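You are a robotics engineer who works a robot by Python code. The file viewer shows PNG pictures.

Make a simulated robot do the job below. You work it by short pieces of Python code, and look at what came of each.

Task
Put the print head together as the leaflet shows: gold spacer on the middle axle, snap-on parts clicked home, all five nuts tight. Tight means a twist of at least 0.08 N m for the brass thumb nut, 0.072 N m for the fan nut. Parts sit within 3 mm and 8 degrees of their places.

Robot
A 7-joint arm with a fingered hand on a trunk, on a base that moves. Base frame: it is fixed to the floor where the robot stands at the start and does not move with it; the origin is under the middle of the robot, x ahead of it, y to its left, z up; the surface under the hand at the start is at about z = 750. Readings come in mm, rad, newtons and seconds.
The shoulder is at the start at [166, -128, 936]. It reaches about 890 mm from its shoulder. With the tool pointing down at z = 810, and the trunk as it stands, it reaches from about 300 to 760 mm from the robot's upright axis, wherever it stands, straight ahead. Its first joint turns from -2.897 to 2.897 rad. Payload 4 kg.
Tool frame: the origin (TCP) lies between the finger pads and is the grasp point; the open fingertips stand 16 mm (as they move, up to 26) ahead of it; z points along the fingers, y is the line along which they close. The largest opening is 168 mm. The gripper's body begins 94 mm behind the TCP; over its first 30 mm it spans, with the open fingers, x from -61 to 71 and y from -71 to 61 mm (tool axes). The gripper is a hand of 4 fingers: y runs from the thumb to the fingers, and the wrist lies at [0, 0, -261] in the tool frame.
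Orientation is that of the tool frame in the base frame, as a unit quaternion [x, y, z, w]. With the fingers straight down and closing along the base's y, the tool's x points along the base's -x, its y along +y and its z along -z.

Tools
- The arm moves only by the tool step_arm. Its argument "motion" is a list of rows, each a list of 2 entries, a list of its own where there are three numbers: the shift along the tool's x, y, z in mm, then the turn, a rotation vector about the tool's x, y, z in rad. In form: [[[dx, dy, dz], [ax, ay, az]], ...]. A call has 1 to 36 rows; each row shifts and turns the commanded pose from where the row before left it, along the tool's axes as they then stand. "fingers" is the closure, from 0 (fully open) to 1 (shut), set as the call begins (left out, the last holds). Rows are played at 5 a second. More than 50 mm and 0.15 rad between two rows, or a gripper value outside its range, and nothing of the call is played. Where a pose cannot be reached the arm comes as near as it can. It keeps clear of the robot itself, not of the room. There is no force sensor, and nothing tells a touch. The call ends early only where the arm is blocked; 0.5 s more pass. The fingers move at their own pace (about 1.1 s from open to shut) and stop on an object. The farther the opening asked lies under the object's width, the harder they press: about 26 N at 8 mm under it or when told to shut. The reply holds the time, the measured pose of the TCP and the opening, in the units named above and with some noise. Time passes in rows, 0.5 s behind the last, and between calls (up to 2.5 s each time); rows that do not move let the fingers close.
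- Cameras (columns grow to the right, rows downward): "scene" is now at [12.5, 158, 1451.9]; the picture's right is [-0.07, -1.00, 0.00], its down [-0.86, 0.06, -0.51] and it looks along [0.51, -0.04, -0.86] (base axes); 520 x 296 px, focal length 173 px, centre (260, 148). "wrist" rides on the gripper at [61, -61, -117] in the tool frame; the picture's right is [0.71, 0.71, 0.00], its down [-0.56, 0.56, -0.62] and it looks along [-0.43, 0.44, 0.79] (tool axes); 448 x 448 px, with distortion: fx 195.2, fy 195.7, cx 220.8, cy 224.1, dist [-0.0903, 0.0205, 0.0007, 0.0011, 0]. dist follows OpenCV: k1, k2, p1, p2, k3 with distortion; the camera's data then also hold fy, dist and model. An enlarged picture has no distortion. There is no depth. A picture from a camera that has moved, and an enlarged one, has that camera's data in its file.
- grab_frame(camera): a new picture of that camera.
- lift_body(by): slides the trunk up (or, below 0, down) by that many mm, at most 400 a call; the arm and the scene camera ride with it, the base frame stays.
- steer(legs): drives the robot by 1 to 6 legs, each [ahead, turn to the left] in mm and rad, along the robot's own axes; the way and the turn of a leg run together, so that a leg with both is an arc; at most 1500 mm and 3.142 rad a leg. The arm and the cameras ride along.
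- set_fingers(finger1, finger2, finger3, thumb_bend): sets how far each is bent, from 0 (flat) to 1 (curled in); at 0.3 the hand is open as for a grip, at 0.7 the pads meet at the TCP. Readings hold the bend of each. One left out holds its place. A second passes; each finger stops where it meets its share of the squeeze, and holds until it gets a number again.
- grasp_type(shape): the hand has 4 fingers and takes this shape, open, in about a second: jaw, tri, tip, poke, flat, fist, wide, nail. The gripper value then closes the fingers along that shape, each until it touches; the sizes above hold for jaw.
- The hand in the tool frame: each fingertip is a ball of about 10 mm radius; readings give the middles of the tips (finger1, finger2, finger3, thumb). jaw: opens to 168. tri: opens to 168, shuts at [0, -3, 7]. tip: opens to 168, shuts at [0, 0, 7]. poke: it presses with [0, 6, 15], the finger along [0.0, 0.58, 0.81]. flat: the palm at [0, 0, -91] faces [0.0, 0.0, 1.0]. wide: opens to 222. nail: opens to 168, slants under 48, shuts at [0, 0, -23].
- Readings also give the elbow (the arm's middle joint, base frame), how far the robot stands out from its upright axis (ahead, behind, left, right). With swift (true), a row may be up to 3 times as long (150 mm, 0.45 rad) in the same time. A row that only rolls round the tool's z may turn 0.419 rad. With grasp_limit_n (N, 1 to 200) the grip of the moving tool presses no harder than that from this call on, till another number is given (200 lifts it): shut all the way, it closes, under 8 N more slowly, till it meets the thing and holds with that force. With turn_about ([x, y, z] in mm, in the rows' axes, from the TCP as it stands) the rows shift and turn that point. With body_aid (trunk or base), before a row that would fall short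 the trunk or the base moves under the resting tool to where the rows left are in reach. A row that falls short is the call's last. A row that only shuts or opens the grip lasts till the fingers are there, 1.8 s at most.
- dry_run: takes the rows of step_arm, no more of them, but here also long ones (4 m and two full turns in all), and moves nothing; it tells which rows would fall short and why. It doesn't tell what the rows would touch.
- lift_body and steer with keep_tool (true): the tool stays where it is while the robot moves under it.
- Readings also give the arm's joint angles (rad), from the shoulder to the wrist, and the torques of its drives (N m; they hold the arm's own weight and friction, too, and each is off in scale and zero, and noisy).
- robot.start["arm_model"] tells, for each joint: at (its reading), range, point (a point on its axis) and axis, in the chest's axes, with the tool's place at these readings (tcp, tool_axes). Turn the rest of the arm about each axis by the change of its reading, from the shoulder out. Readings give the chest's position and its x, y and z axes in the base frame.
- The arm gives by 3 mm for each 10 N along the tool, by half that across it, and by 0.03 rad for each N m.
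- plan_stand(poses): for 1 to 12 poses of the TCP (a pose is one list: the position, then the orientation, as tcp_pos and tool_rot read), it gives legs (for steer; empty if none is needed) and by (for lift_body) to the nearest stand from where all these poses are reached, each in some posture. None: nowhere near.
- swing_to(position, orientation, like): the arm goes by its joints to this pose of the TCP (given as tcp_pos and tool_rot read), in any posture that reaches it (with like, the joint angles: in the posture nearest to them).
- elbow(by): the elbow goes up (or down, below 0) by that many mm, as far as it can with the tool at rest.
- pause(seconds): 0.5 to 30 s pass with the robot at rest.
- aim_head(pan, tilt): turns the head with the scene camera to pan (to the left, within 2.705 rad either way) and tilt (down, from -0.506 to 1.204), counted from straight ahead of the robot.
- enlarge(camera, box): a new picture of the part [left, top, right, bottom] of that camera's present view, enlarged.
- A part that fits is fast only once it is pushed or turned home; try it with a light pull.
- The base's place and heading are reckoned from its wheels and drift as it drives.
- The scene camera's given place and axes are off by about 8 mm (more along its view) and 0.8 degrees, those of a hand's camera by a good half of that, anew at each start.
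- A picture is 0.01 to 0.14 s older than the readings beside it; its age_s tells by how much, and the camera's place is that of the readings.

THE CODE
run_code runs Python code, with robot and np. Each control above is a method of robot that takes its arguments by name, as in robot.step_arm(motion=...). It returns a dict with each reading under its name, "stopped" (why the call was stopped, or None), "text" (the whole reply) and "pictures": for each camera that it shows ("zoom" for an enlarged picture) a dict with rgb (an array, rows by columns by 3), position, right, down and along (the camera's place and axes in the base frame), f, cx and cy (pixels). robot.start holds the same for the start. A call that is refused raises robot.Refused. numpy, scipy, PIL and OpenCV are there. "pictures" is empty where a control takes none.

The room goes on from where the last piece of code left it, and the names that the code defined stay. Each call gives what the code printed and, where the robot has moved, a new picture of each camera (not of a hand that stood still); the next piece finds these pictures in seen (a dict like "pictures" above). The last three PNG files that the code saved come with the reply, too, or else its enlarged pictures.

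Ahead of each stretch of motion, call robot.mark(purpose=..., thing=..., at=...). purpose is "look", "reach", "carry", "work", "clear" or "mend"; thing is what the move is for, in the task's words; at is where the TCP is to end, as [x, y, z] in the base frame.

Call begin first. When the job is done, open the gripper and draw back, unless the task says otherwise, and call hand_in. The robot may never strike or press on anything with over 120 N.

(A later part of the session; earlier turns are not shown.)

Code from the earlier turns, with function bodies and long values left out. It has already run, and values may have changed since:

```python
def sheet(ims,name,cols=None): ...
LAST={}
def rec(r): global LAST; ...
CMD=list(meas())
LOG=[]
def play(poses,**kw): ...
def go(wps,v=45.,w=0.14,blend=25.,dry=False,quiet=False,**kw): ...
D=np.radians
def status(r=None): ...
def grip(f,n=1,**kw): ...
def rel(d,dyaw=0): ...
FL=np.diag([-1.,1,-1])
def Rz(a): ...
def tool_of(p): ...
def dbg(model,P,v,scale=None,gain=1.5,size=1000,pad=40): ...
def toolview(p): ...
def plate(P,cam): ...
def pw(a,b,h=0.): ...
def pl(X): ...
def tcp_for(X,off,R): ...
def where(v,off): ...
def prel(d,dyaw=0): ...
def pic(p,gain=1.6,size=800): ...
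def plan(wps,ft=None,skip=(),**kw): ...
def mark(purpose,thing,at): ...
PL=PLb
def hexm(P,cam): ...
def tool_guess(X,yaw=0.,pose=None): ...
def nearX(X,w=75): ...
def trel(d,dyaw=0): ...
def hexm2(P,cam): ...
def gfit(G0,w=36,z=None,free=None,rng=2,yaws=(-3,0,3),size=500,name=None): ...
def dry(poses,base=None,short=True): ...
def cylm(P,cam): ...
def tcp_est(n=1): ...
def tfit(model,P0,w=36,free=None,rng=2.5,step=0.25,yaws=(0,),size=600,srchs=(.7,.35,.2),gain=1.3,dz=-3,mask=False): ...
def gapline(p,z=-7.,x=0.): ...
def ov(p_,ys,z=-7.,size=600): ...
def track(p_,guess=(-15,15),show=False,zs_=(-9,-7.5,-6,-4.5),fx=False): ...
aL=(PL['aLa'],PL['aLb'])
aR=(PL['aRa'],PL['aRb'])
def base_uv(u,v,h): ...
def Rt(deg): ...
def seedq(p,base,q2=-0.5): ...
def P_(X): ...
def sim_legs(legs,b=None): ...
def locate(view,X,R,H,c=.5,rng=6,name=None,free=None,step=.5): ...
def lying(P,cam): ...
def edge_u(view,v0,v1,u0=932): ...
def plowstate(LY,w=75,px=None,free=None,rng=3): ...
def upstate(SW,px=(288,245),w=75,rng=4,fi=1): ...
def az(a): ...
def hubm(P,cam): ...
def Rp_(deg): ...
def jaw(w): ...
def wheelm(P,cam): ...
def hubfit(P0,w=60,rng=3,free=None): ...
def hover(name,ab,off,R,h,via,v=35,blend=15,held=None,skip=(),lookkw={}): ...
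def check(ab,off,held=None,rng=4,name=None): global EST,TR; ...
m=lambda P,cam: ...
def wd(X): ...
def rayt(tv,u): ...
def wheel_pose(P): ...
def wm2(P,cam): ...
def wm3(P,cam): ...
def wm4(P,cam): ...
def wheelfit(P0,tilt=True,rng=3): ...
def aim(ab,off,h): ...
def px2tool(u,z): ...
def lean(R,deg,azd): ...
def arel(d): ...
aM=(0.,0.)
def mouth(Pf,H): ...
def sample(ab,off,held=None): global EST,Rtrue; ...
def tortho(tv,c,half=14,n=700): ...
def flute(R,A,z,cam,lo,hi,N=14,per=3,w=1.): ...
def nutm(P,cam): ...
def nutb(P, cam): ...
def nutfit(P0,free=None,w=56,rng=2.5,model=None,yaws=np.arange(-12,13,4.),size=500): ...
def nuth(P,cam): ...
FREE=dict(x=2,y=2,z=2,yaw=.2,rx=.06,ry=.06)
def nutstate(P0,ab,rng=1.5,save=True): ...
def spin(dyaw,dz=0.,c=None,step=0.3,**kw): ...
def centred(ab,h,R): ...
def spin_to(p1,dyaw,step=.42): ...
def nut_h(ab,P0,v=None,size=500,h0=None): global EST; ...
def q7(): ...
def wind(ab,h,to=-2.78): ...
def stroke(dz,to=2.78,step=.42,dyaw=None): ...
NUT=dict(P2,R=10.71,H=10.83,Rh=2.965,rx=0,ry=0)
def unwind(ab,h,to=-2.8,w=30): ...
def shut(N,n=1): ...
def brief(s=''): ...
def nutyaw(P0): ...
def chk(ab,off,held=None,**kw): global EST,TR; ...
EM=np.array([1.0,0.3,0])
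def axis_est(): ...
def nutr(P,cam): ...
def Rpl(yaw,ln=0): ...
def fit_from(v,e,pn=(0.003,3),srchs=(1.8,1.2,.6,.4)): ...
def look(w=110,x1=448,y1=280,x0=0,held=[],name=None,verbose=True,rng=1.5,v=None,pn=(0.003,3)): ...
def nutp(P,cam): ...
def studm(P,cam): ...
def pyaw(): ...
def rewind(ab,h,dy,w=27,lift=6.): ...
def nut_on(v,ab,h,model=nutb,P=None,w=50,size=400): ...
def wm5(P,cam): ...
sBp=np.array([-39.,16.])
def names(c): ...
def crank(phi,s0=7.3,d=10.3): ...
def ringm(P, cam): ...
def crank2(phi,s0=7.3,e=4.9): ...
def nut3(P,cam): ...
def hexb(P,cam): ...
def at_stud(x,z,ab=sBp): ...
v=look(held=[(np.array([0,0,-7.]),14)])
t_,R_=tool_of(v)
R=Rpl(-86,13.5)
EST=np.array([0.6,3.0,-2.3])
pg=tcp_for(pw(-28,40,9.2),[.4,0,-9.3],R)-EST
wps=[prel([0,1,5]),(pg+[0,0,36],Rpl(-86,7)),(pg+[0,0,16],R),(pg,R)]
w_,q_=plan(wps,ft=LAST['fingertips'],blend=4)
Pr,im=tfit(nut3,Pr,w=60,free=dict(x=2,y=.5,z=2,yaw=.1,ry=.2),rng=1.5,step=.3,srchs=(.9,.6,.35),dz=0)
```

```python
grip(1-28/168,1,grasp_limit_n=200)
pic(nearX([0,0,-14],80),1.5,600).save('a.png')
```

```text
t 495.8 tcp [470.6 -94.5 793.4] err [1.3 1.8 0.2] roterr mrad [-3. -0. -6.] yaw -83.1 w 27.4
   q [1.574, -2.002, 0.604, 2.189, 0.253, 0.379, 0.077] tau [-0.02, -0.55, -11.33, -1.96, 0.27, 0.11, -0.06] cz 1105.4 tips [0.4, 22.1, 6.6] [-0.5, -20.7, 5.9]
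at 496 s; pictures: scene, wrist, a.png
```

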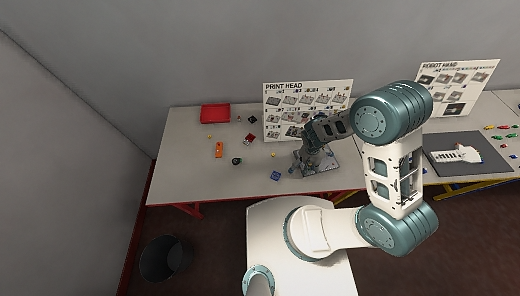

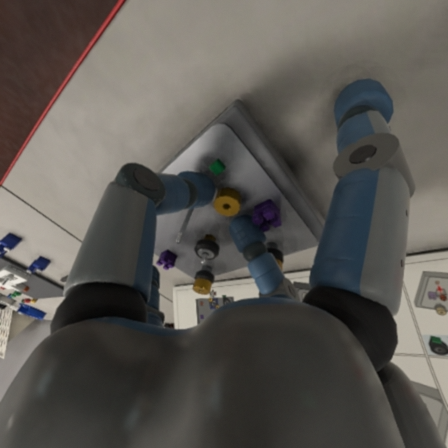

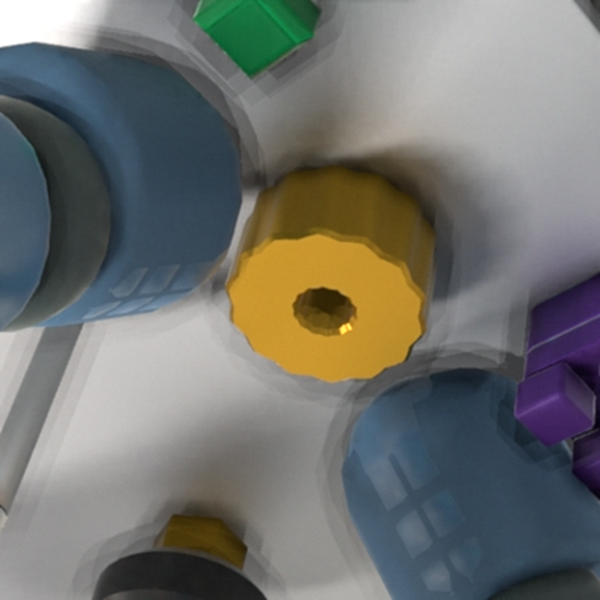

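```python
Pq,im=nutfit(dict(NUT,x=-6.5,y=0,z=-19,yaw=0,rx=0,ry=D(13.5)),rng=3,w=56,free=dict(x=2,y=2,z=1,yaw=.2,rx=.02,ry=.02));im.save('b.png')
v=look(held=[(np.array([-5,0,-14.]),14)]);NP=where(v,[Pq['x'],Pq['y'],Pq['z']]);print(NP);EST=tool_of(v)[0]-CMD[0]
```

```text
view 0 edges 72/72 inl 72 mad 0.026
   x=-6.37(0.13) y=-0.39(0.14) z=-18.16(0.26) yaw=-2.64(0.42) rx=-0.45(0.36) ry=13.76(0.29)
view 0 edges 74/194 inl 68 mad 0.025 d [ 2.7 -4.4 -1.6] [ 2.25 -1.21  0.2 ] sd [0.16 0.25 0.17] | starts [68, 68, 58, 68, 57]
  tool in plate [-27.87  46.9   17.48] tilt mrad [   9.3 -236.8] yaw -86.46 true-read [-0.4  1.7 -2. ] true-CMD [ 0.9  3.6 -1.8]
[-28.473  48.754  -1.672]
at 496 s; pictures: b.png
```

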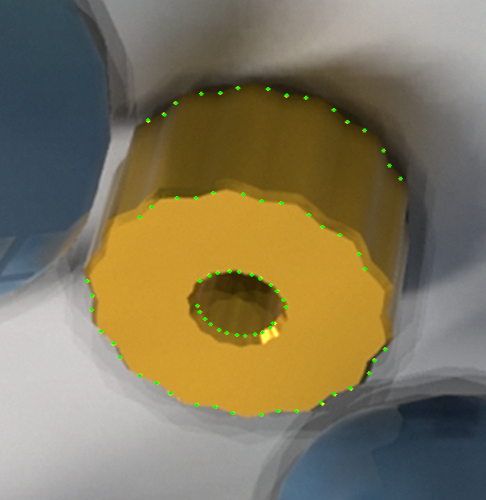

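```python
Xn=CMD[0]+CMD[1]@FL@np.array([Pq['x'],Pq['y'],Pq['z']]);R=Rp_(-91)
pg=Xn+[0,0,19.3]-R@FL@np.array([.3,-.4,0]);print(pl(pg+EST))
mark('reach','brass thumb nut',pg)
go([((CMD[0]+pg)/2+[0,0,3],Rpl(-89,6)),(pg+[0,0,2],R),(pg,R)],v=4,w=.05,blend=1.5);tau0=np.array(LAST['joint torques'])
Pq,im=nutfit(dict(Pq,x=.3,y=-.4,z=-19,rx=0,ry=0),rng=2,w=56,free=dict(x=2,y=2,z=1,yaw=.2));im.save('a.png');print(LAST['fingertips'])
```

```text
[-27.982  49.118  17.632]
t 497.9 tcp [469.6 -92.3 792.4] err [ 0.5  1.8 -0.9] roterr mrad [-1. -4. -2.] yaw -87.9 w 28.8
   q [1.649, -1.819, 0.592, 2.147, 0.002, 0.398, -0.009] tau [0.58, -0.48, -12.22, -2.14, -0.03, -0.02, -0.07] cz 1105.4 tips [0.1, 23.9, 7.8] [-0.3, -24.6, 5.9]
  view 0 edges 66/70 inl 65 mad 0.042
   x=-0.47(0.14) y=-1.09(0.13) z=-19.22(0.29) yaw=2.46(0.42)
[[123.6, 0.0, -13.0], [0.1, 23.9, 7.8], [-124.3, -0.6, -14.1], [-0.3, -24.6, 5.9]]
at 498 s; pictures: scene, wrist, a.png
```

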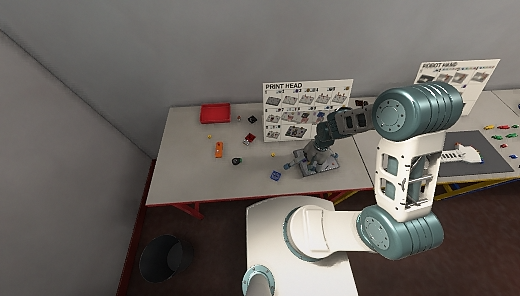

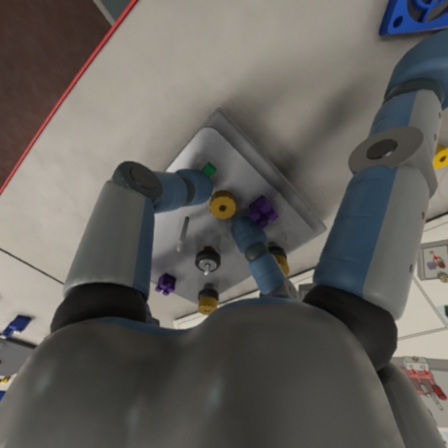

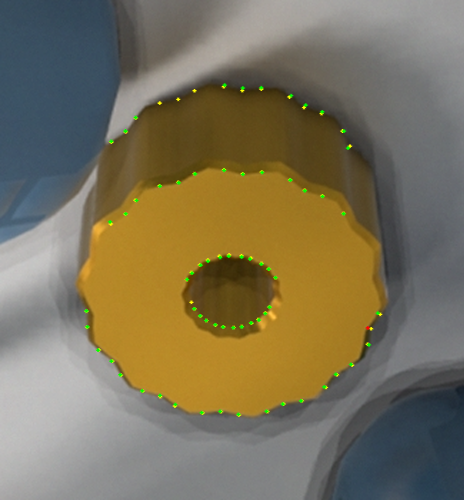

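```python
go([trel([-.5,-.4,-.3])],v=3,quiet=True)
grip(1.0,5,grasp_limit_n=2.5);print(LAST['fingertips'])
mark('carry','brass thumb nut',CMD[0]+[0,0,8]);go([rel([0,0,8])],v=3.5,quiet=True)
Pn,im=nutfit(dict(Pq,x=0,y=-.3),model=nutp,rng=2.5,free=FREE);im.save('a.png');off=np.array([Pn['x'],Pn['y'],Pn['z']])
assert -20.5<Pn['z']<-17.5 and abs(Pn['ry'])<.1
R=Rp_(-86);Rtrue=R;EST=np.array([0.5,3.5,-.6]);pg=tcp_for(pw(*aM,34.2),off,R)-EST
wps=[(np.r_[CMD[0][:2],pg[2]+8],R),(pg+[0,0,7],R),(pg,R)]
plan(wps,ft=LAST['fingertips'],blend=6)
mark('carry','brass thumb nut',pg);go(wps,v=13,blend=6);tau0=np.array(LAST['joint torques'])
Pn,im=nutfit(Pn,model=nutp,rng=1,free=FREE);im.save('a.png');off=np.array([Pn['x'],Pn['y'],Pn['z']])
v=look(held=[(off+[0,0,5],13)]);print(where(v,off))
```

```text
t 499.9 tcp [469.1 -93.8 793.4] err [ 0.5 -0.1  0.4] roterr mrad [-1. -4. -5.] yaw -88.1 w 16.2
   q [1.649, -1.82, 0.592, 2.15, 0.002, 0.398, -0.007] tau [0.26, -0.38, -11.71, -2.45, -0.11, -0.05, -0.05] cz 1105.4 tips [0.1, 17.5, 6.8] [-0.4, -18.4, 6.3]
[[119.0, 0.1, -7.5], [0.1, 17.5, 6.8], [-115.4, 0.6, -5.4], [-0.4, -18.4, 6.3]]
  view 0 edges 41/44 inl 40 mad 0.023
   x=-0.37(0.20) y=-0.82(0.26) z=-19.24(0.40) yaw=1.10(0.62) rx=-1.35(0.72) ry=0.11(0.41)
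clear {'ik': (-0.0, 9), 'arm-leaf': (225.8, 9), 'hand-leaf': (110.0, 9), 'wall': (369.7, 8), 'table': (36.9, 0), 'cL': (3.2, 0), 'sB': (4.0, 5), 'aM': (9.8, 9)} q [ 1.63 -1.66  0.55  2.02 -0.    0.57 -0.24]
t 503.4 tcp [ 501.2 -140.1  825.4] err [ 0.2  1.7 -2.5] roterr mrad [-1.  1. -1.] yaw -82.9 w 15.8
   q [1.653, -1.684, 0.569, 2.002, 0.0, 0.572, -0.234] tau [0.16, -0.47, -13.11, -3.26, 0.04, -0.12, 0.01] cz 1106.1 tips [0.1, 17.5, 6.8] [-0.4, -18.4, 6.3]
  view 0 edges 41/44 inl 40 mad 0.012
   x=-0.53(0.19) y=-0.75(0.26) z=-19.01(0.39) yaw=1.03(0.62) rx=-0.67(0.76) ry=0.30(0.40)
view 0 edges 135/194 inl 134 mad 0.034 d [ 3.6 -1.4 -0.8] [ 2.05 -0.85 -0.55] sd [0.18 0.21 0.07] | starts [134, 134, 134, 134, 46]
  tool in plate [ 1.12 -0.39 52.68] tilt mrad [-4.7  0.7] yaw -86.16 true-read [0.6 1.7 1.2] true-CMD [ 0.8  3.4 -1.4]
[ 0.25   0.097 33.678]
at 503 s; pictures: scene, wrist, a.png
```

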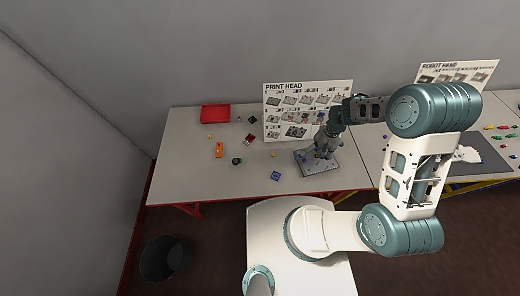

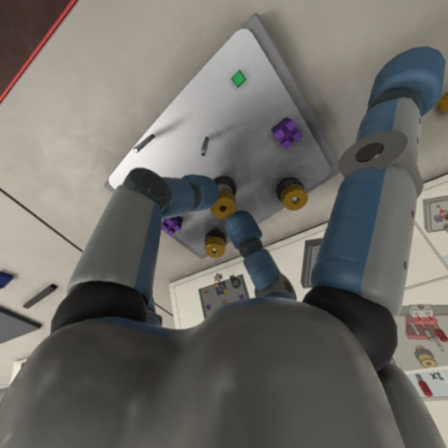

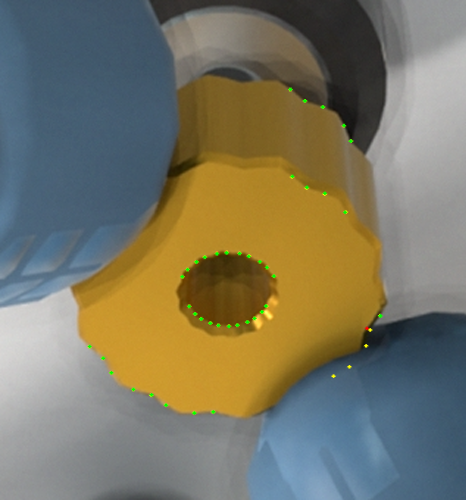

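```python
Rtrue=tool_of(v)[1];EST=np.array([0.6,3.55,-1.0])
mark('carry','brass thumb nut',aim(aM,off,22.4)[0])
status(play([aim(aM,off,h) for h in [32.6,31.5,30.6,29.8,29,28]]))
Pb,im=nutfit(Pn,model=nutp,rng=1.5,free=FREE,size=500);brief('on')
assert Pb['z']<-17.8
status(play([aim(aM,off,h) for h in [26.8,25.6,24.6,23.8,23.0,22.3,21.8]]));brief('down')
Pb,im=nutfit(Pb,model=nutp,rng=1.5,free=FREE,size=500);im.save('a.png')
v=look(held=[],verbose=False);print(where(v,[Pb['x'],Pb['y'],Pb['z']]),pl(tool_of(v)[0]),tool_of(v)[0]-CMD[0])
```

```text
t 504.9 tcp [ 499.9 -140.9  821.1] err [-1.   1.1 -0.8] roterr mrad [ 0.  0. -1.] yaw -82.9 w 15.8
   q [1.651, -1.682, 0.583, 2.004, 0.0, 0.555, -0.234] tau [0.31, -0.66, -13.44, -3.47, -0.05, -0.13, -0.05] cz 1106.1 tips [0.1, 17.5, 6.8] [-0.4, -18.4, 6.3]
  view 0 edges 43/44 inl 42 mad 0.014
   x=-0.50(0.19) y=-0.79(0.26) z=-19.08(0.39) yaw=0.96(0.63) rx=-0.80(0.71) ry=0.29(0.40)
on t 504.9 q7 -0.234 tau7 -0.05 F [0.  0.3 1. ] tips [ 119.    0.    0.   18. -115.    1.   -0.  -18.]
t 506.5 tcp [ 501.  -141.1  816.6] err [0.1 0.9 0.9] roterr mrad [ 0.  0. -1.] yaw -82.9 w 15.8
   q [1.649, -1.681, 0.597, 2.004, 0.0, 0.541, -0.234] tau [-0.09, -0.42, -12.04, -2.84, -0.04, -0.08, -0.02] cz 1106.1 tips [0.1, 17.5, 6.8] [-0.1, -17.8, 6.4]
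down t 506.5 q7 -0.234 tau7 -0.02 F [-0.   0.3 -2.7] tips [ 119.    0.    0.   18. -115.    1.   -0.  -18.]
  view 0 edges 41/44 inl 40 mad 0.018
   x=-0.58(0.19) y=-0.70(0.26) z=-18.47(0.39) yaw=0.77(0.63) rx=-0.89(0.77) ry=0.54(0.40)
[-0.118  0.188 23.655] [ 0.69  -0.35  42.125] [0.408 3.677 0.321]
at 507 s; pictures: scene, wrist, a.png
```

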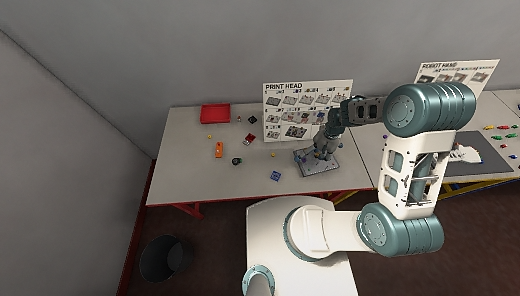

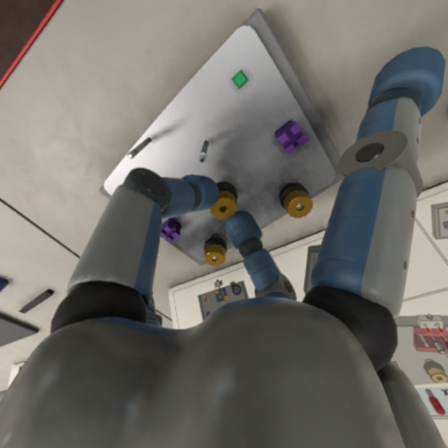

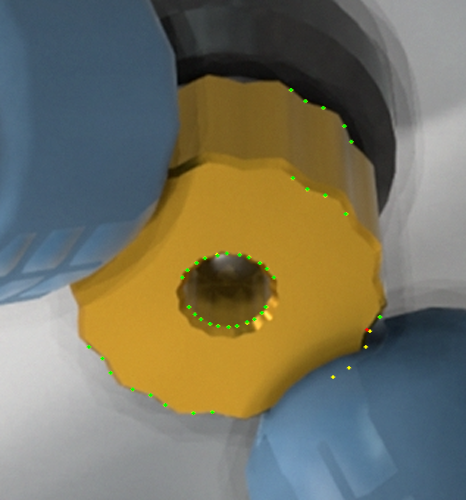

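```python
EST=np.array([0.55,3.6,-.9]);EST=axis_est();print(EST)
mark('work','brass thumb nut',CMD[0]);shut(5)
play(spin(-165,0.,c=np.array([Pb['x'],Pb['y'],0])-EM,step=.42),swift=True);brief('stroke');print(pyaw())
h=23.66-165/360*.8
rewind(aM,h+17.6,284);brief('wound');print(pyaw())
Pb,im=nutfit(dict(Pb,x=1,y=.3,z=-17.6,rx=0,ry=0),model=nutp,rng=2,free=dict(x=2,y=2,z=2,yaw=.2),size=500);im.save('a.png')
v=look(held=[],verbose=False);print(where(v,[Pb['x'],Pb['y'],Pb['z']]),pl(tool_of(v)[0]),tool_of(v)[0]-CMD[0])
```

```text
[ 0.973  2.646 -0.9  ]
stroke t 509.4 q7 2.656 tau7 0.04 F [-2.1 -0.8 -2.9] tips [ 103.    0.    0.   16. -102.    0.    0.  -17.]
109.00000000000001
wound t 512.9 q7 -2.307 tau7 0.01 F [-0.1 -0.1 -0.2] tips [ 124.    0.   -0.   22. -124.   -0.   -0.  -23.]
32.99999999999999
  view 0 edges 43/43 inl 43 mad 0.015
   x=2.16(0.17) y=-0.72(0.18) z=-17.58(0.35) yaw=-0.05(0.52)
[-0.079 -0.033 23.4  ] [-2.257 -0.486 40.992] [-1.254  2.034 -0.802]
at 513 s; pictures: scene, wrist, a.png
```

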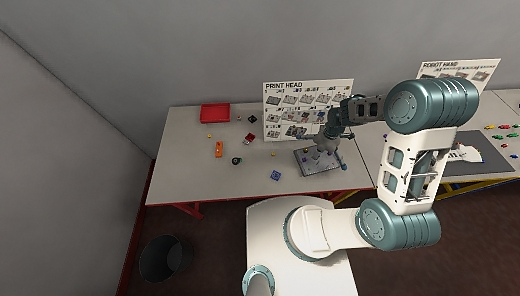

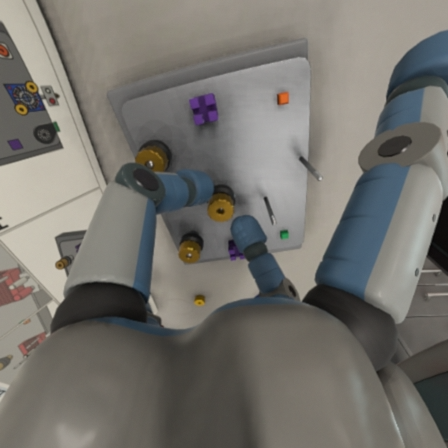

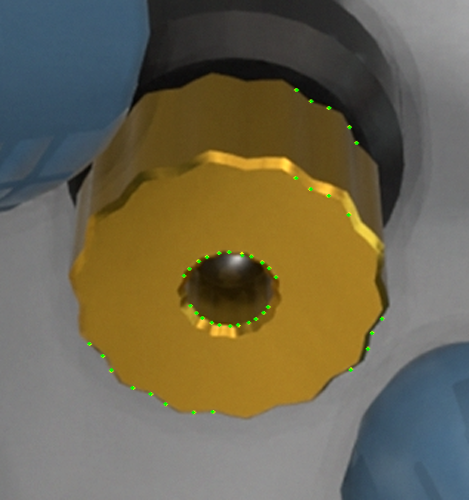

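```python
EM=np.array([1.25,-.15,0]);EST=np.array([0.1,2.5,-.8]);h=23.35
go([centred(aM,h+17.8,CMD[1].copy())],v=3,quiet=True)
for k in range(4):
    if k: rewind(aM,h+17.8,284);brief('wound')
    shut(6);brief('shut');stroke(-.63,dyaw=-284);h-=.63;brief('stroke')
    if LAST['joint torques'][6]>.09: break
pic(nearX([0,0,-10],56),1.4,400).save('a.png')
```

```text
shut t 514.7 q7 -2.302 tau7 -0.05 F [-0.3  0.3  0.8] tips [ 112.   -0.    0.   18. -112.    0.    1.  -16.]
stroke t 518.0 q7 2.644 tau7 -0.04 F [-0.3 -0.3 -6.6] tips [ 98.  -0.   0.  17. -98.  -0.   1. -16.]
wound t 521.6 q7 -2.307 tau7 -0.02 F [-0.3 -0.1 -0.9] tips [ 124.   -0.   -0.   23. -124.    0.   -0.  -23.]
shut t 522.9 q7 -2.302 tau7 -0.02 F [-0.6  1.1 -1.1] tips [ 115.   -0.   -0.   18. -113.   -0.    0.  -18.]
stroke t 526.3 q7 2.649 tau7 -0.06 F [ 0.5 -0.6 -1.7] tips [ 98.   0.  -1.  18. -99.   0.   0. -18.]
wound t 529.8 q7 -2.314 tau7 -0.02 F [ 0.3 -0.  -3.8] tips [ 124.    0.   -1.   22. -124.    0.    0.  -23.]
shut t 530.7 q7 -2.309 tau7 -0.03 F [ 0.7 -0.2 -3.5] tips [ 120.    0.   -0.   18. -120.    0.    0.  -18.]
stroke t 534.0 q7 2.646 tau7 0.02 F [ 0.6 -0.4 -5.9] tips [ 98.  -0.  -1.  17. -97.  -0.   0. -17.]
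wound t 537.4 q7 -2.307 tau7 -0.01 F [-0.1 -0.1 -2.3] tips [ 124.   -0.   -0.   24. -124.    1.    0.  -23.]
shut t 538.8 q7 -2.304 tau7 -0.05 F [ 0.9 -1.  -2.7] tips [ 115.   -1.   -0.   18. -116.    0.   -1.  -17.]
stroke t 542.0 q7 2.644 tau7 -0.03 F [ 0.6  0.4 -8.6] tips [ 98.  -0.  -0.  16. -98.   0.  -1. -17.]
at 542 s; pictures: scene, wrist, a.png
```

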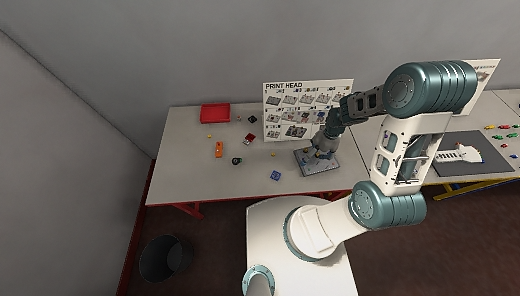

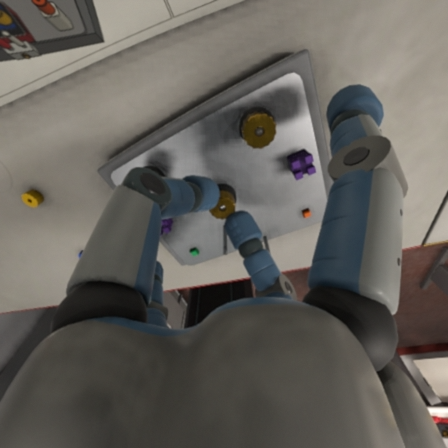

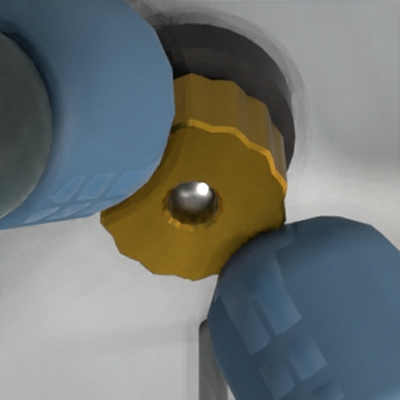

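```python
rewind(aM,h+17.9,284);brief('wound');shut(7,2);brief('shut')
for dy in (-114,-85,-85):
    stroke(dy/360*.6,dyaw=dy);brief('part')
    if LAST['joint torques'][6]>.09: break
pic(nearX([0,0,-10],56),1.4,400).save('a.png')
```

```text
wound t 545.4 q7 -2.309 tau7 0.03 F [ 0.  -0.2 -1.8] tips [ 124.    1.   -0.   22. -124.    0.    0.  -23.]
shut t 547.0 q7 -2.306 tau7 -0.08 F [ 0.4 -0.6 -3.2] tips [ 109.   -0.   -0.   16. -111.    1.   -0.  -17.]
part t 548.8 q7 -0.307 tau7 0.04 F [-0.9 -0.3 -6.8] tips [ 106.    0.   -0.   16. -107.    0.   -1.  -16.]
part t 550.2 q7 1.169 tau7 0.05 F [ 0.5  0.  -8.8] tips [ 107.    1.   -1.   14. -107.    0.    0.  -17.]
part t 551.6 q7 2.644 tau7 -0.02 F [  1.    0.4 -13.7] tips [ 107.    1.   -0.   14. -107.    0.    0.  -16.]
at 552 s; pictures: scene, wrist, a.png
```

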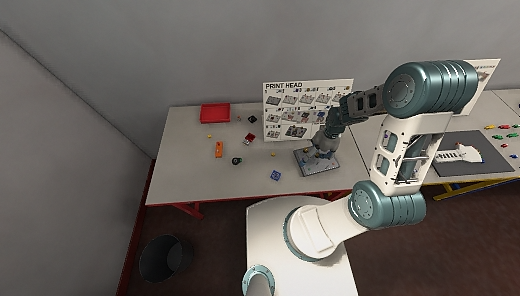

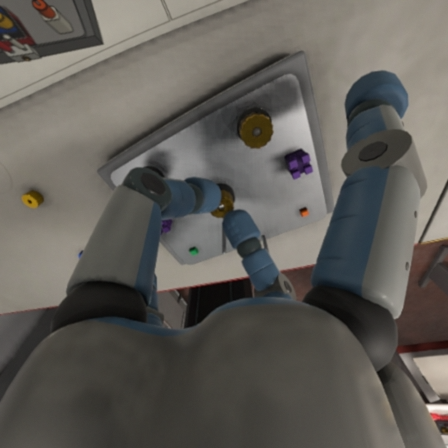

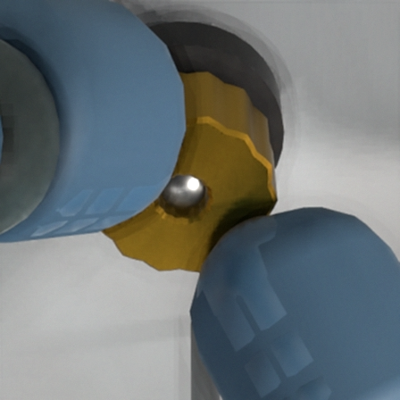

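```python
rewind(aM,36.6,65,lift=3);brief('wound');tau0=np.array(LAST['joint torques'])
Pa,im0=nutfit(dict(Pb,x=1,y=0,z=-16,rx=0,ry=0),model=nutp,rng=2.5,free=dict(x=2,y=2,z=2,yaw=.2),size=400)
v=look(held=[],verbose=False);print(where(v,[Pa['x'],Pa['y'],Pa['z']]),pl(tool_of(v)[0]),tool_of(v)[0]-CMD[0]);im0.save('a.png')
```

```text
wound t 553.3 q7 1.508 tau7 0.01 F [ 0.6  0.6 -6.2] tips [ 123.   -0.    0.   22. -124.    1.    0.  -22.]
  view 0 edges 32/43 inl 28 mad 0.064
   x=-0.80(0.25) y=-2.15(0.26) z=-17.19(0.56) yaw=0.42(0.93)
[ 1.551  1.073 23.69 ] [ 0.507 -1.03  40.877] [0.663 1.5   3.477]
at 553 s; pictures: scene, wrist, a.png
```

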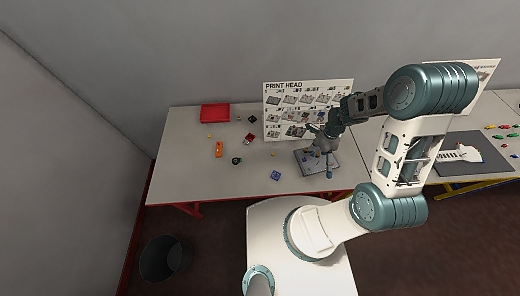

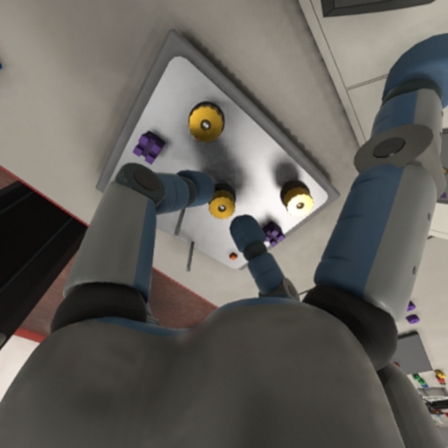

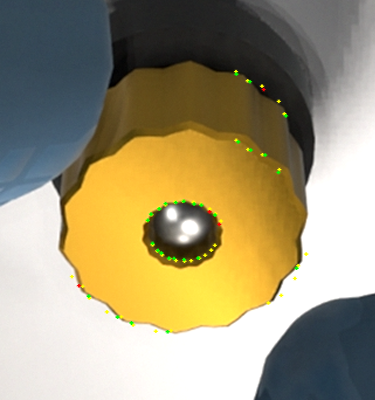

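```python
status();print(LAST['elbow'],LAST['chest position'])
for l in LOG[-22:]: print(l[0],pl(l[1]).round(1),(l[3][0]-l[1]).round(1),l[4],l[5][2:4])
v=look(held=[]);dbg(plate,PL,v,size=700).save('a.png')
```

```text
t 553.3 tcp [ 500.  -140.9  813.8] err [-0.5 -0.4  2.5] roterr mrad [-2. -2. -3.] yaw 177.0 w 26.3
   q [1.339, -1.367, 0.466, 2.243, 0.002, 0.431, 1.508] tau [-0.27, -0.82, -11.1, -2.89, -0.14, -0.19, 0.01] cz 1101.9 tips [0.3, 21.7, 5.6] [0.5, -22.4, 6.1]
[347.5, -122.1, 1319.9] [124.6, 68.0, 1101.9]
506.5 [ 0.1 -4.  41.8] [0.1 0.9 0.9] [1.649, -1.681, 0.597, 2.004, 0.0, 0.541, -0.234] [-12.04, -2.84]
507.2 [ 0.1 -4.  41.8] [0.3 1.  0.8] [1.649, -1.681, 0.597, 2.004, 0.0, 0.539, -0.234] [-12.27, -2.78]
509.4 [-2.5 -1.3 41.8] [-0.2  0.6 -0.3] [1.681, -1.721, 0.593, 1.993, 0.007, 0.553, 2.656] [-11.35, -1.93]
512.9 [-1.1 -2.6 41.8] [-1.1  0.8 -1.4] [1.581, -1.623, 0.555, 2.066, 0.009, 0.522, -2.307] [-12.74, -3.55]
513.3 [-0.2 -2.5 41.9] [-0.8  0.2  0.6] [1.58, -1.621, 0.557, 2.063, 0.009, 0.524, -2.304] [-12.51, -3.56]
514.7 [-0.2 -2.5 41.9] [-0.7  0.2  0.8] [1.58, -1.621, 0.555, 2.063, 0.009, 0.524, -2.302] [-13.13, -3.44]
518.0 [-0.2 -2.5 41.3] [ 0.1  0.5 -0.2] [1.332, -1.363, 0.466, 2.244, 0.005, 0.429, 2.644] [-11.0, -2.14]
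521.6 [-0.2 -2.5 41.3] [ 0.3  0.7 -0.4] [1.464, -1.501, 0.522, 2.145, 0.002, 0.478, -2.307] [-12.61, -3.13]
522.9 [-0.2 -2.5 41.3] [-0.1  0.4 -0.4] [1.464, -1.501, 0.52, 2.147, 0.003, 0.476, -2.302] [-12.18, -3.2]
526.3 [-0.2 -2.5 40.7] [ 0.1  1.2 -1.1] [1.342, -1.374, 0.476, 2.232, 0.002, 0.436, 2.649] [-12.39, -3.69]
529.8 [-0.2 -2.5 40.7] [-0.3  0.3 -0.6] [1.415, -1.447, 0.487, 2.183, -0.002, 0.475, -2.314] [-11.87, -2.98]
530.7 [-0.2 -2.5 40.7] [-0.4  0.5 -0.7] [1.415, -1.449, 0.487, 2.185, -0.002, 0.475, -2.309] [-11.97, -3.39]
534.0 [-0.2 -2.5 40.1] [-0.3  0.7  0. ] [1.285, -1.312, 0.443, 2.272, 0.007, 0.429, 2.646] [-11.46, -2.8]
537.4 [-0.2 -2.5 40.1] [-1.7 -0.8  1.2] [1.457, -1.492, 0.513, 2.154, 0.0, 0.476, -2.307] [-12.03, -3.25]
538.8 [-0.2 -2.5 40.1] [-1.6 -0.7  1.2] [1.459, -1.492, 0.511, 2.155, 0.0, 0.473, -2.304] [-12.24, -3.65]
542.0 [-0.2 -2.5 39.4] [-1.9 -0.4  1.4] [1.311, -1.335, 0.461, 2.26, 0.0, 0.421, 2.644] [-10.39, -2.61]
545.4 [-0.2 -2.5 39.5] [0.4 0.5 1.3] [1.447, -1.484, 0.515, 2.154, 0.0, 0.478, -2.309] [-12.23, -3.34]
547.0 [-0.2 -2.5 39.5] [0.3 0.4 1.3] [1.449, -1.484, 0.515, 2.154, 0.0, 0.478, -2.306] [-12.04, -3.2]
548.8 [-0.2 -2.5 39.3] [-0.3  1.1  3.2] [1.379, -1.417, 0.464, 2.215, 0.007, 0.459, -0.307] [-10.45, -2.1]
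550.2 [-0.2 -2.5 39.2] [-0.  -0.5  2.6] [1.377, -1.41, 0.485, 2.204, 0.003, 0.456, 1.169] [-10.42, -2.22]
551.6 [-0.2 -2.5 39.1] [-0.5 -1.   3.2] [1.306, -1.332, 0.452, 2.262, 0.007, 0.429, 2.644] [-8.93, -2.08]
553.3 [-0.2 -2.5 37.4] [-0.5 -0.4  2.5] [1.339, -1.367, 0.466, 2.243, 0.002, 0.431, 1.508] [-11.1, -2.89]
view 0 edges 103/194 inl 99 mad 0.032 d [ 1.8 -2.8 -2.6] [-0.12 -1.25 -2.11] sd [0.23 0.32 0.05] | starts [99, 99, 44, 99, 57]
  tool in plate [ 0.51 -1.03 40.88] tilt mrad [1.  2.8] yaw 173.81 true-read [1.2 1.8 1. ] true-CMD [0.7 1.5 3.5]
at 553 s; pictures: a.png
```

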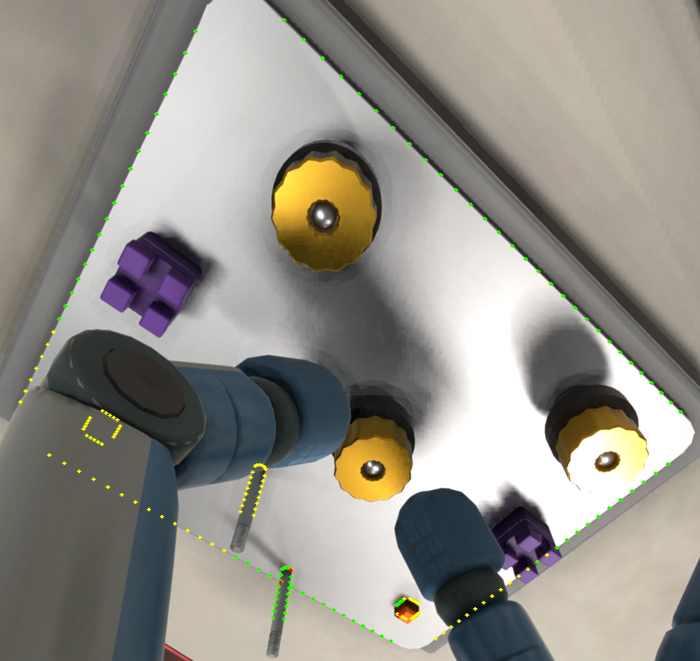

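```python
go([prel([.1,1.0,-4.3])],v=3,quiet=True);brief('down');T0_=[LAST['joint torques'][6]]
Pa,im0=nutfit(dict(Pb,x=.6,y=0,z=-16,rx=0,ry=0),model=nutp,rng=2,free=dict(x=2,y=2,z=2,yaw=.2),size=400)
shut(7,3);brief('shut')
stroke(0,dyaw=-44,step=.2);brief('twist')
Pa2,im=nutfit(Pa,model=nutp,rng=2,free=dict(x=2,y=2,z=2,yaw=.2),size=400);sheet([im0,im],'a.png',2)
```

```text
down t 554.5 q7 1.518 tau7 -0.02 F [-0.2 -0.3  0.4] tips [ 125.   -0.    0.   23. -124.    0.    0.  -22.]
  view 0 edges 39/42 inl 38 mad 0.032
   x=1.21(0.19) y=1.49(0.20) z=-15.04(0.39) yaw=-9.23(0.64)
shut t 556.2 q7 1.518 tau7 -0.04 F [-0.4  0.5  2.1] tips [ 106.    0.    0.   19. -105.   -0.   -1.  -16.]
twist t 557.9 q7 2.279 tau7 0.0 F [ 1.7 -2.8  0.9] tips [ 97.   0.   1.  18. -98.   1.  -1. -16.]
  view 0 edges 19/42 inl 15 mad 0.083
   x=-0.87(0.45) y=0.80(0.49) z=-14.90(0.93) yaw=-3.61(1.46)
at 558 s; pictures: scene, wrist, a.png
```

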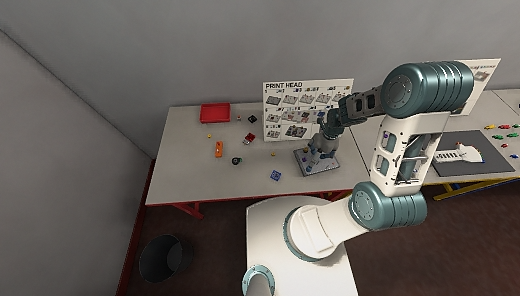

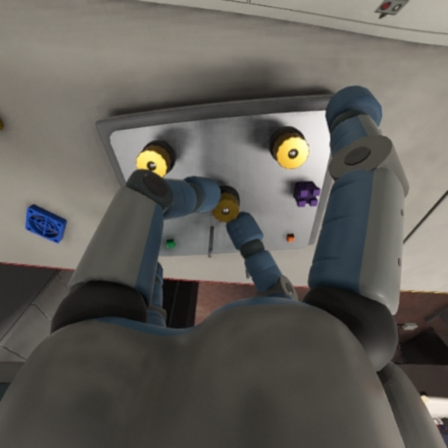

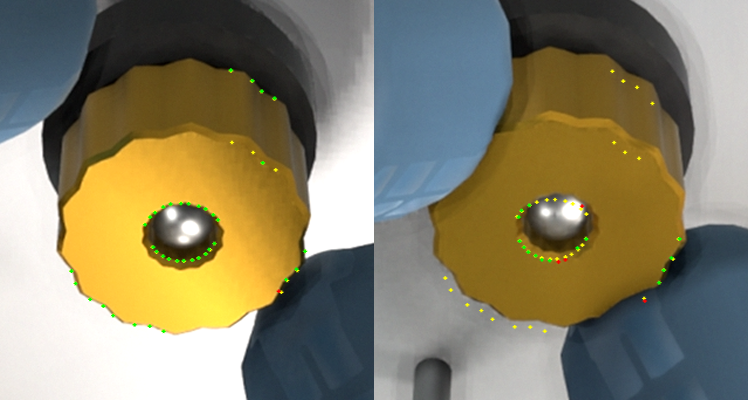

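```python
v=look(held=[]);ims=[nut_on(v,aM,20.8,nutp),nut_on(v,aL,20.6),nut_on(v,aR,20.6)];sheet(ims,'a.png',3);print(pyaw())
```

```text
view 0 edges 94/194 inl 86 mad 0.033 d [ 4.1 -2.3 -2.1] [-0.44 -0.29 -0.5 ] sd [0.21 0.28 0.08] | starts [70, 60, 25, 86, 40]
  tool in plate [-0.68  1.61 35.46] tilt mrad [1.2 3.8] yaw 129.86 true-read [0.9 0.7 0.6] true-CMD [-0.7  3.1  2.4]
  view 0 edges 38/43 inl 38 mad 0.021
   x=-1.55(0.20) y=0.70(0.22) z=-15.06(0.42) yaw=-2.02(0.62)
underside h 20.72 (by size 20.39), side 0.01 flutes at 25.0
  view 0 edges 56/68 inl 56 mad 0.032
   x=7.22(0.15) y=-58.95(0.03) z=-14.81(0.29) yaw=-0.65(0.38)
underside h 21.04 (by size 20.86), side 0.36 flutes at 0.6
  view 0 edges 69/69 inl 69 mad 0.018
   x=-61.81(0.02) y=-1.35(0.10) z=-14.40(0.22) yaw=9.88(0.32)
underside h 20.97 (by size 20.93), side 0.00 flutes at 11.2
129.99999999999997
at 558 s; pictures: a.png
```

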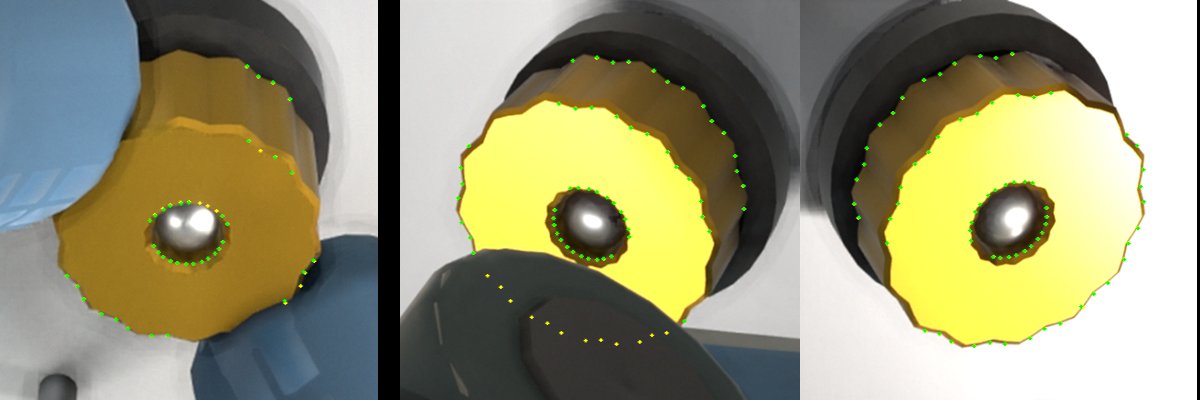

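```python
def tq(n=2):
    T_=[LAST['joint torques'][6]]+[rec(robot.pause(seconds=.5))['joint torques'][6] for _ in range(n)];print('tau7',T_,round(np.mean(T_),3));return np.mean(T_)
ps=spin(-22,0,step=.15);sh=Rz(PL['yaw'])@[.8,-1.0,.3]
status(play([(p+sh*(i+1)/len(ps),R) for i,(p,R) in enumerate(ps)]));brief();tq(1)
v=look(held=[]);nut_on(v,aM,20.8,nutp).save('a.png');print(LAST['fingertips'])
```

```text
t 559.2 tcp [ 500.8 -139.5  808.6] err [-0.6  1.   1.3] roterr mrad [-2.  1. -2.] yaw 111.1 w 17.6
   q [1.292, -1.316, 0.471, 2.265, 0.0, 0.407, 2.658] tau [-0.02, -0.4, -11.13, -3.1, 0.37, -0.18, -0.03] cz 1102.0 tips [0.8, 18.4, 5.8] [-0.6, -16.2, 5.7]
 t 559.2 q7 2.658 tau7 -0.03 F [-0.1 -1.6  0.4] tips [ 97.   0.   1.  18. -98.   1.  -1. -16.]
tau7 [-0.03, 0.01] -0.01
view 0 edges 93/194 inl 77 mad 0.035 d [ 1.3 -4.6 -2.1] [-0.54 -0.28 -0.14] sd [0.23 0.39 0.08] | starts [77, 70, 36, 77, 57]
  tool in plate [ 0.75 -0.21 35.28] tilt mrad [0.6 3. ] yaw 107.86 true-read [0.6 1.2 0.6] true-CMD [-0.   2.3  1.9]
  view 0 edges 40/42 inl 39 mad 0.033
   x=0.67(0.19) y=0.98(0.21) z=-15.49(0.40) yaw=-6.29(0.57)
underside h 20.39 (by size 19.80), side 0.03 flutes at 24.4
[[96.6, 0.0, 5.0], [0.8, 18.4, 5.8], [-97.7, 0.7, 4.6], [-0.6, -16.2, 5.7]]
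at 560 s; pictures: scene, wrist, a.png
```

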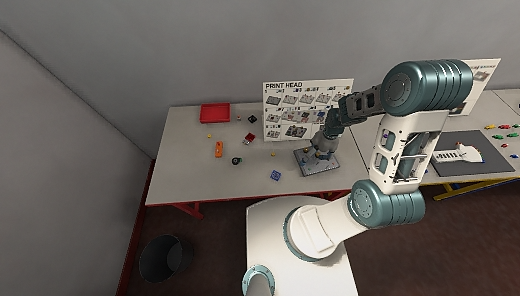

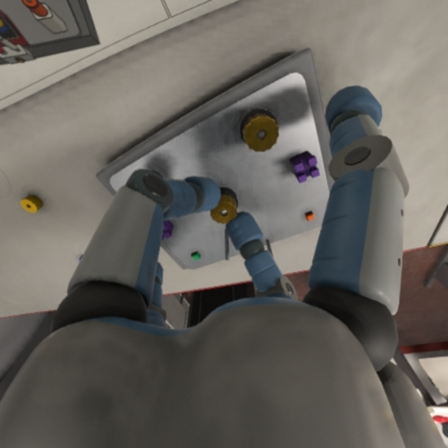

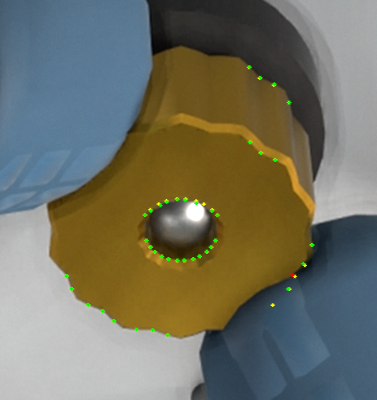

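```python
EST=np.array([-0.2,2.5,2.0])+Rz(PL['yaw']+D(115))@EM;print(EST)
for k in range(3):
    rewind(aM,35.8,102,lift=0,w=28);brief('wound');shut(7,2)
    stroke(-.2,dyaw=-102,step=.3);brief('stroke');status()
    if LAST['joint torques'][6]>.06: break
v=look(held=[]);nut_on(v,aM,20.4,nutp).save('a.png')
```

```text
[-0.659  3.672  2.   ]
wound t 561.6 q7 0.885 tau7 -0.05 F [-0.2 -0.1  1.5] tips [ 124.   -1.    0.   23. -124.   -1.   -0.  -22.]
stroke t 565.5 q7 2.655 tau7 0.05 F [-1.7  4.7  0.6] tips [ 97.   0.   0.  17. -97.  -0.   0. -17.]
t 565.5 tcp [ 500.9 -144.4  810.4] err [-0.4 -2.7  2.9] roterr mrad [ -5.   3. -12.] yaw 110.5 w 17.7
   q [1.311, -1.325, 0.473, 2.248, 0.003, 0.422, 2.655] tau [-0.73, -1.8, -10.51, -1.95, -1.59, 0.4, 0.05] cz 1100.6 tips [0.0, 17.1, 6.0] [0.4, -16.7, 5.3]
wound t 567.5 q7 0.876 tau7 -0.01 F [-0.6 -0.1  1.8] tips [ 124.   -0.    1.   23. -124.   -1.   -0.  -24.]
stroke t 571.0 q7 2.663 tau7 0.04 F [-0.8  5.7  1.1] tips [  99.   -0.   -0.   17. -109.   -0.    0.  -18.]
t 571.0 tcp [ 501.3 -144.2  809.7] err [ 0.  -2.5  2.2] roterr mrad [ -9.   1. -13.] yaw 110.5 w 18.1
   q [1.349, -1.375, 0.494, 2.225, 0.01, 0.422, 2.663] tau [-1.77, -2.47, -11.21, -2.1, -1.9, 0.14, 0.04] cz 1103.5 tips [-0.1, 16.6, 5.2] [0.0, -17.5, 4.5]
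wound t 572.8 q7 0.881 tau7 0.02 F [-0.7 -0.4  2.9] tips [ 124.   -0.   -1.   23. -123.   -0.    0.  -24.]
stroke t 576.2 q7 2.658 tau7 0.07 F [-1.7  5.4  0.1] tips [ 98.   1.  -0.  16. -98.   0.  -0. -17.]
t 576.2 tcp [ 501.4 -144.   811.1] err [ 0.1 -2.3  3.6] roterr mrad [ -9.   4. -10.] yaw 110.6 w 17.1
   q [1.319, -1.342, 0.482, 2.244, 0.012, 0.415, 2.658] tau [-1.63, -1.4, -10.35, -1.89, -1.82, 0.44, 0.07] cz 1102.9 tips [-0.5, 15.9, 6.7] [-0.2, -17.3, 6.3]
view 0 edges 106/194 inl 93 mad 0.034 d [ 1.6 -2.7 -4. ] [-0.11 -0.29  0.57] sd [0.21 0.4  0.07] | starts [93, 64, 67, 93, 63]
  tool in plate [ 0.6  -5.54 36.42] tilt mrad [ 0.4 -5.6] yaw 107.45 true-read [ 0.1  0.5 -0.8] true-CMD [ 0.3 -1.8  2.8]
  view 0 edges 36/41 inl 36 mad 0.025
   x=5.41(0.20) y=-1.05(0.19) z=-16.23(0.38) yaw=-12.48(0.58)
underside h 20.10 (by size 20.15), side 0.10 flutes at 17.8
at 576 s; pictures: scene, wrist, a.png
```

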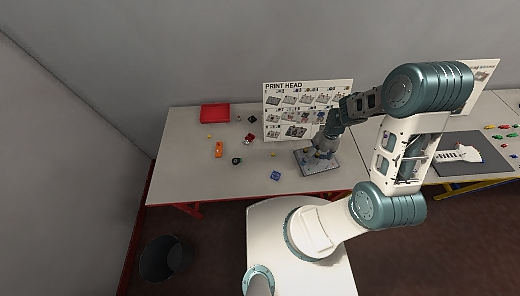

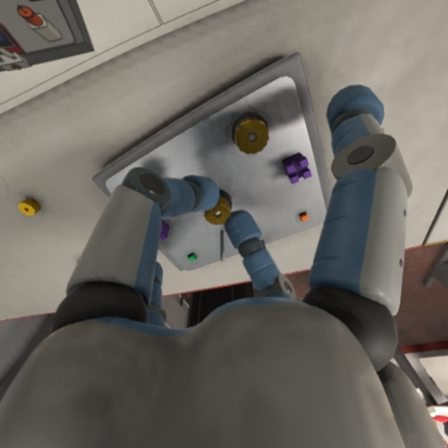

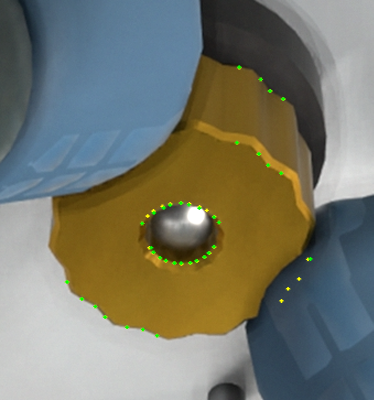

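```python
grip(1-28/168,1,grasp_limit_n=200)
R=Rp_(131);EST=np.array([-0.2,2.3,2.2])
pg=pw(0,0,37.0)-EST-R@FL@np.array([.6,0,0])
mark('work','brass thumb nut',pg)
go([rel([0,0,14]),(pg+[0,0,38],R)],v=20,blend=5)
r=rec(robot.grasp_type(shape='jaw'));grip(1-29/168,1);print(LAST['fingertips'])
plan([(pg,R)],ft=jaw(29),skip=('aM',))
go([(pg+[0,0,13],R)],v=12)
v=look(held=[]);pic(nearX([0,0,-20],80),1.4,500).save('a.png')
```

```text
t 577.5 tcp [ 500.8 -141.5  811.1] err [-0.5  0.2  3.6] roterr mrad [-4.  5. -0.] yaw 111.2 w 27.2
   q [1.318, -1.346, 0.482, 2.246, 0.007, 0.417, 2.656] tau [0.17, -0.53, -10.99, -3.07, -0.02, -0.11, -0.07] cz 1102.9 tips [0.1, 23.1, 6.5] [-0.2, -23.3, 7.1]
t 579.1 tcp [ 499.8 -139.9  849.7] err [-1.4  0.9  3. ] roterr mrad [-7.  5. -4.] yaw 134.0 w 27.1
   q [1.321, -1.353, 0.347, 2.255, 0.007, 0.543, 2.258] tau [-0.48, -0.65, -10.18, -3.67, -0.08, -0.08, -0.03] cz 1102.9 tips [0.1, 23.1, 6.5] [-0.2, -23.3, 7.1]
t 582.9 tcp [ 500.  -139.8  849.6] err [-1.2  1.   2.9] roterr mrad [-7.  5. -6.] yaw 133.8 w 28.6
   q [1.321, -1.353, 0.347, 2.255, 0.007, 0.543, 2.262] tau [0.28, -0.49, -10.4, -3.54, -0.06, -0.12, -0.04] cz 1102.9 tips [-0.3, 21.0, 5.1] [0.0, -22.0, 5.7]
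[[21.2, 0.4, 4.7], [-0.3, 21.0, 5.1], [-20.8, -0.4, 4.6], [0.0, -22.0, 5.7]]
clear {'ik': (-0.0, 4), 'arm-leaf': (216.1, 4), 'hand-leaf': (97.3, 4), 'wall': (318.3, 4), 'table': (39.2, 4), 'sB': (5.6, 4), 'wM': (0.9, 4), 'aL': (8.6, 4), 'aR': (4.4, 4)} q [ 1.32 -1.34  0.49  2.25 -0.    0.41  2.25]
t 584.1 tcp [ 501.  -140.8  823.2] err [-0.2 -0.   1.5] roterr mrad [-4.  6. -4.] yaw 133.9 w 28.7
   q [1.326, -1.358, 0.428, 2.243, 0.007, 0.475, 2.262] tau [0.13, -0.61, -11.56, -2.89, -0.05, -0.12, -0.02] cz 1100.7 tips [-0.5, 23.3, 7.0] [0.5, -23.4, 6.8]
view 0 edges 49/194 inl 48 mad 0.019 d [ 4.  -1.2 -0. ] [-0.75 -0.25 -0.28] sd [0.59 0.3  0.1 ] | starts [44, 40, 22, 48, 24]
  tool in plate [ 1.32 -1.46 50.35] tilt mrad [-1.3 -3.4] yaw 130.62 true-read [1.  1.4 1.1] true-CMD [0.8 1.3 2.6]
at 584 s; pictures: scene, wrist, a.png
```

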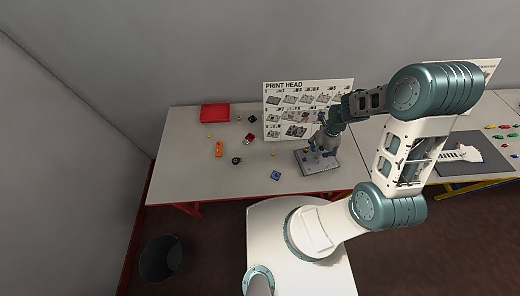

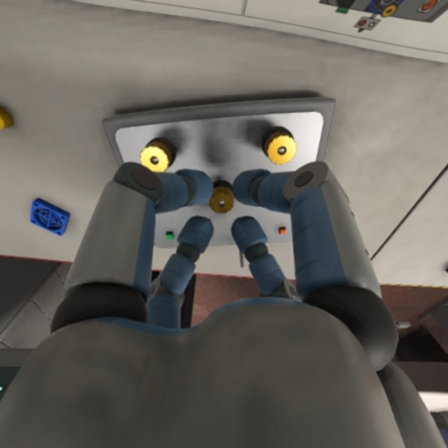

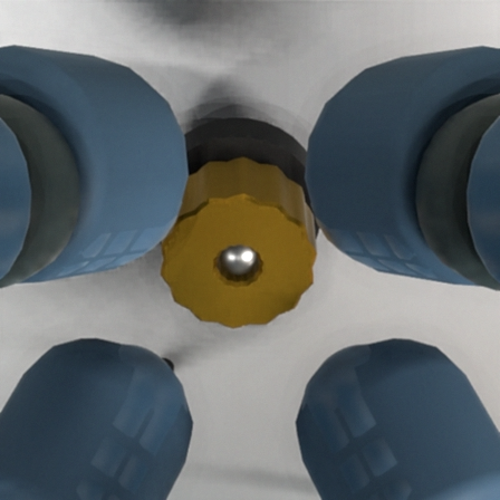

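```python
go([prel([-1.0,.9,36.9-50.35])],v=6,quiet=True);brief('down');tau0=np.array(LAST['joint torques'])
Pa,im0=nutfit(dict(NUT,x=.6,y=0,z=-16.5,yaw=0),rng=2,free=dict(x=2,y=2,z=2,yaw=.2),size=400);print('flutes',(np.degrees(Pa['yaw'])+pyaw())%25.714)
shut(7,2);brief('shut')
stroke(0,dyaw=-32,step=.15);brief('twist');tq(1)
Pa2,im=nutfit(Pa,model=nuth,rng=2,yaws=np.arange(-12,13,3.),free=dict(x=2,y=2,z=1,yaw=.2),size=400);print('flutes',(np.degrees(Pa2['yaw'])+pyaw())%25.714);sheet([im0,im],'a.png',2)
```

```text
down t 585.1 q7 2.265 tau7 -0.04 F [-0.1 -0.5 -0.4] tips [ 24.   0.  -0.  23. -24.   0.   0. -23.]
  view 0 edges 64/67 inl 64 mad 0.037
   x=0.95(0.12) y=-0.03(0.12) z=-16.92(0.25) yaw=-10.03(0.39)
flutes 18.117207984146177
shut t 586.5 q7 2.264 tau7 -0.06 F [-1.4 -0.8  0.7] tips [ 18.   0.  -1.  18. -18.  -0.  -0. -17.]
twist t 588.0 q7 2.803 tau7 0.01 F [-2.8 -1.3  1.1] tips [ 18.   0.   0.  18. -16.  -0.  -0. -17.]
tau7 [0.01, 0.08] 0.045
  view 0 edges 38/49 inl 38 mad 0.042
   x=0.55(0.21) y=0.63(0.22) z=-16.70(0.44) yaw=-4.36(0.76)
flutes 17.49335945143949
at 588 s; pictures: scene, wrist, a.png
```

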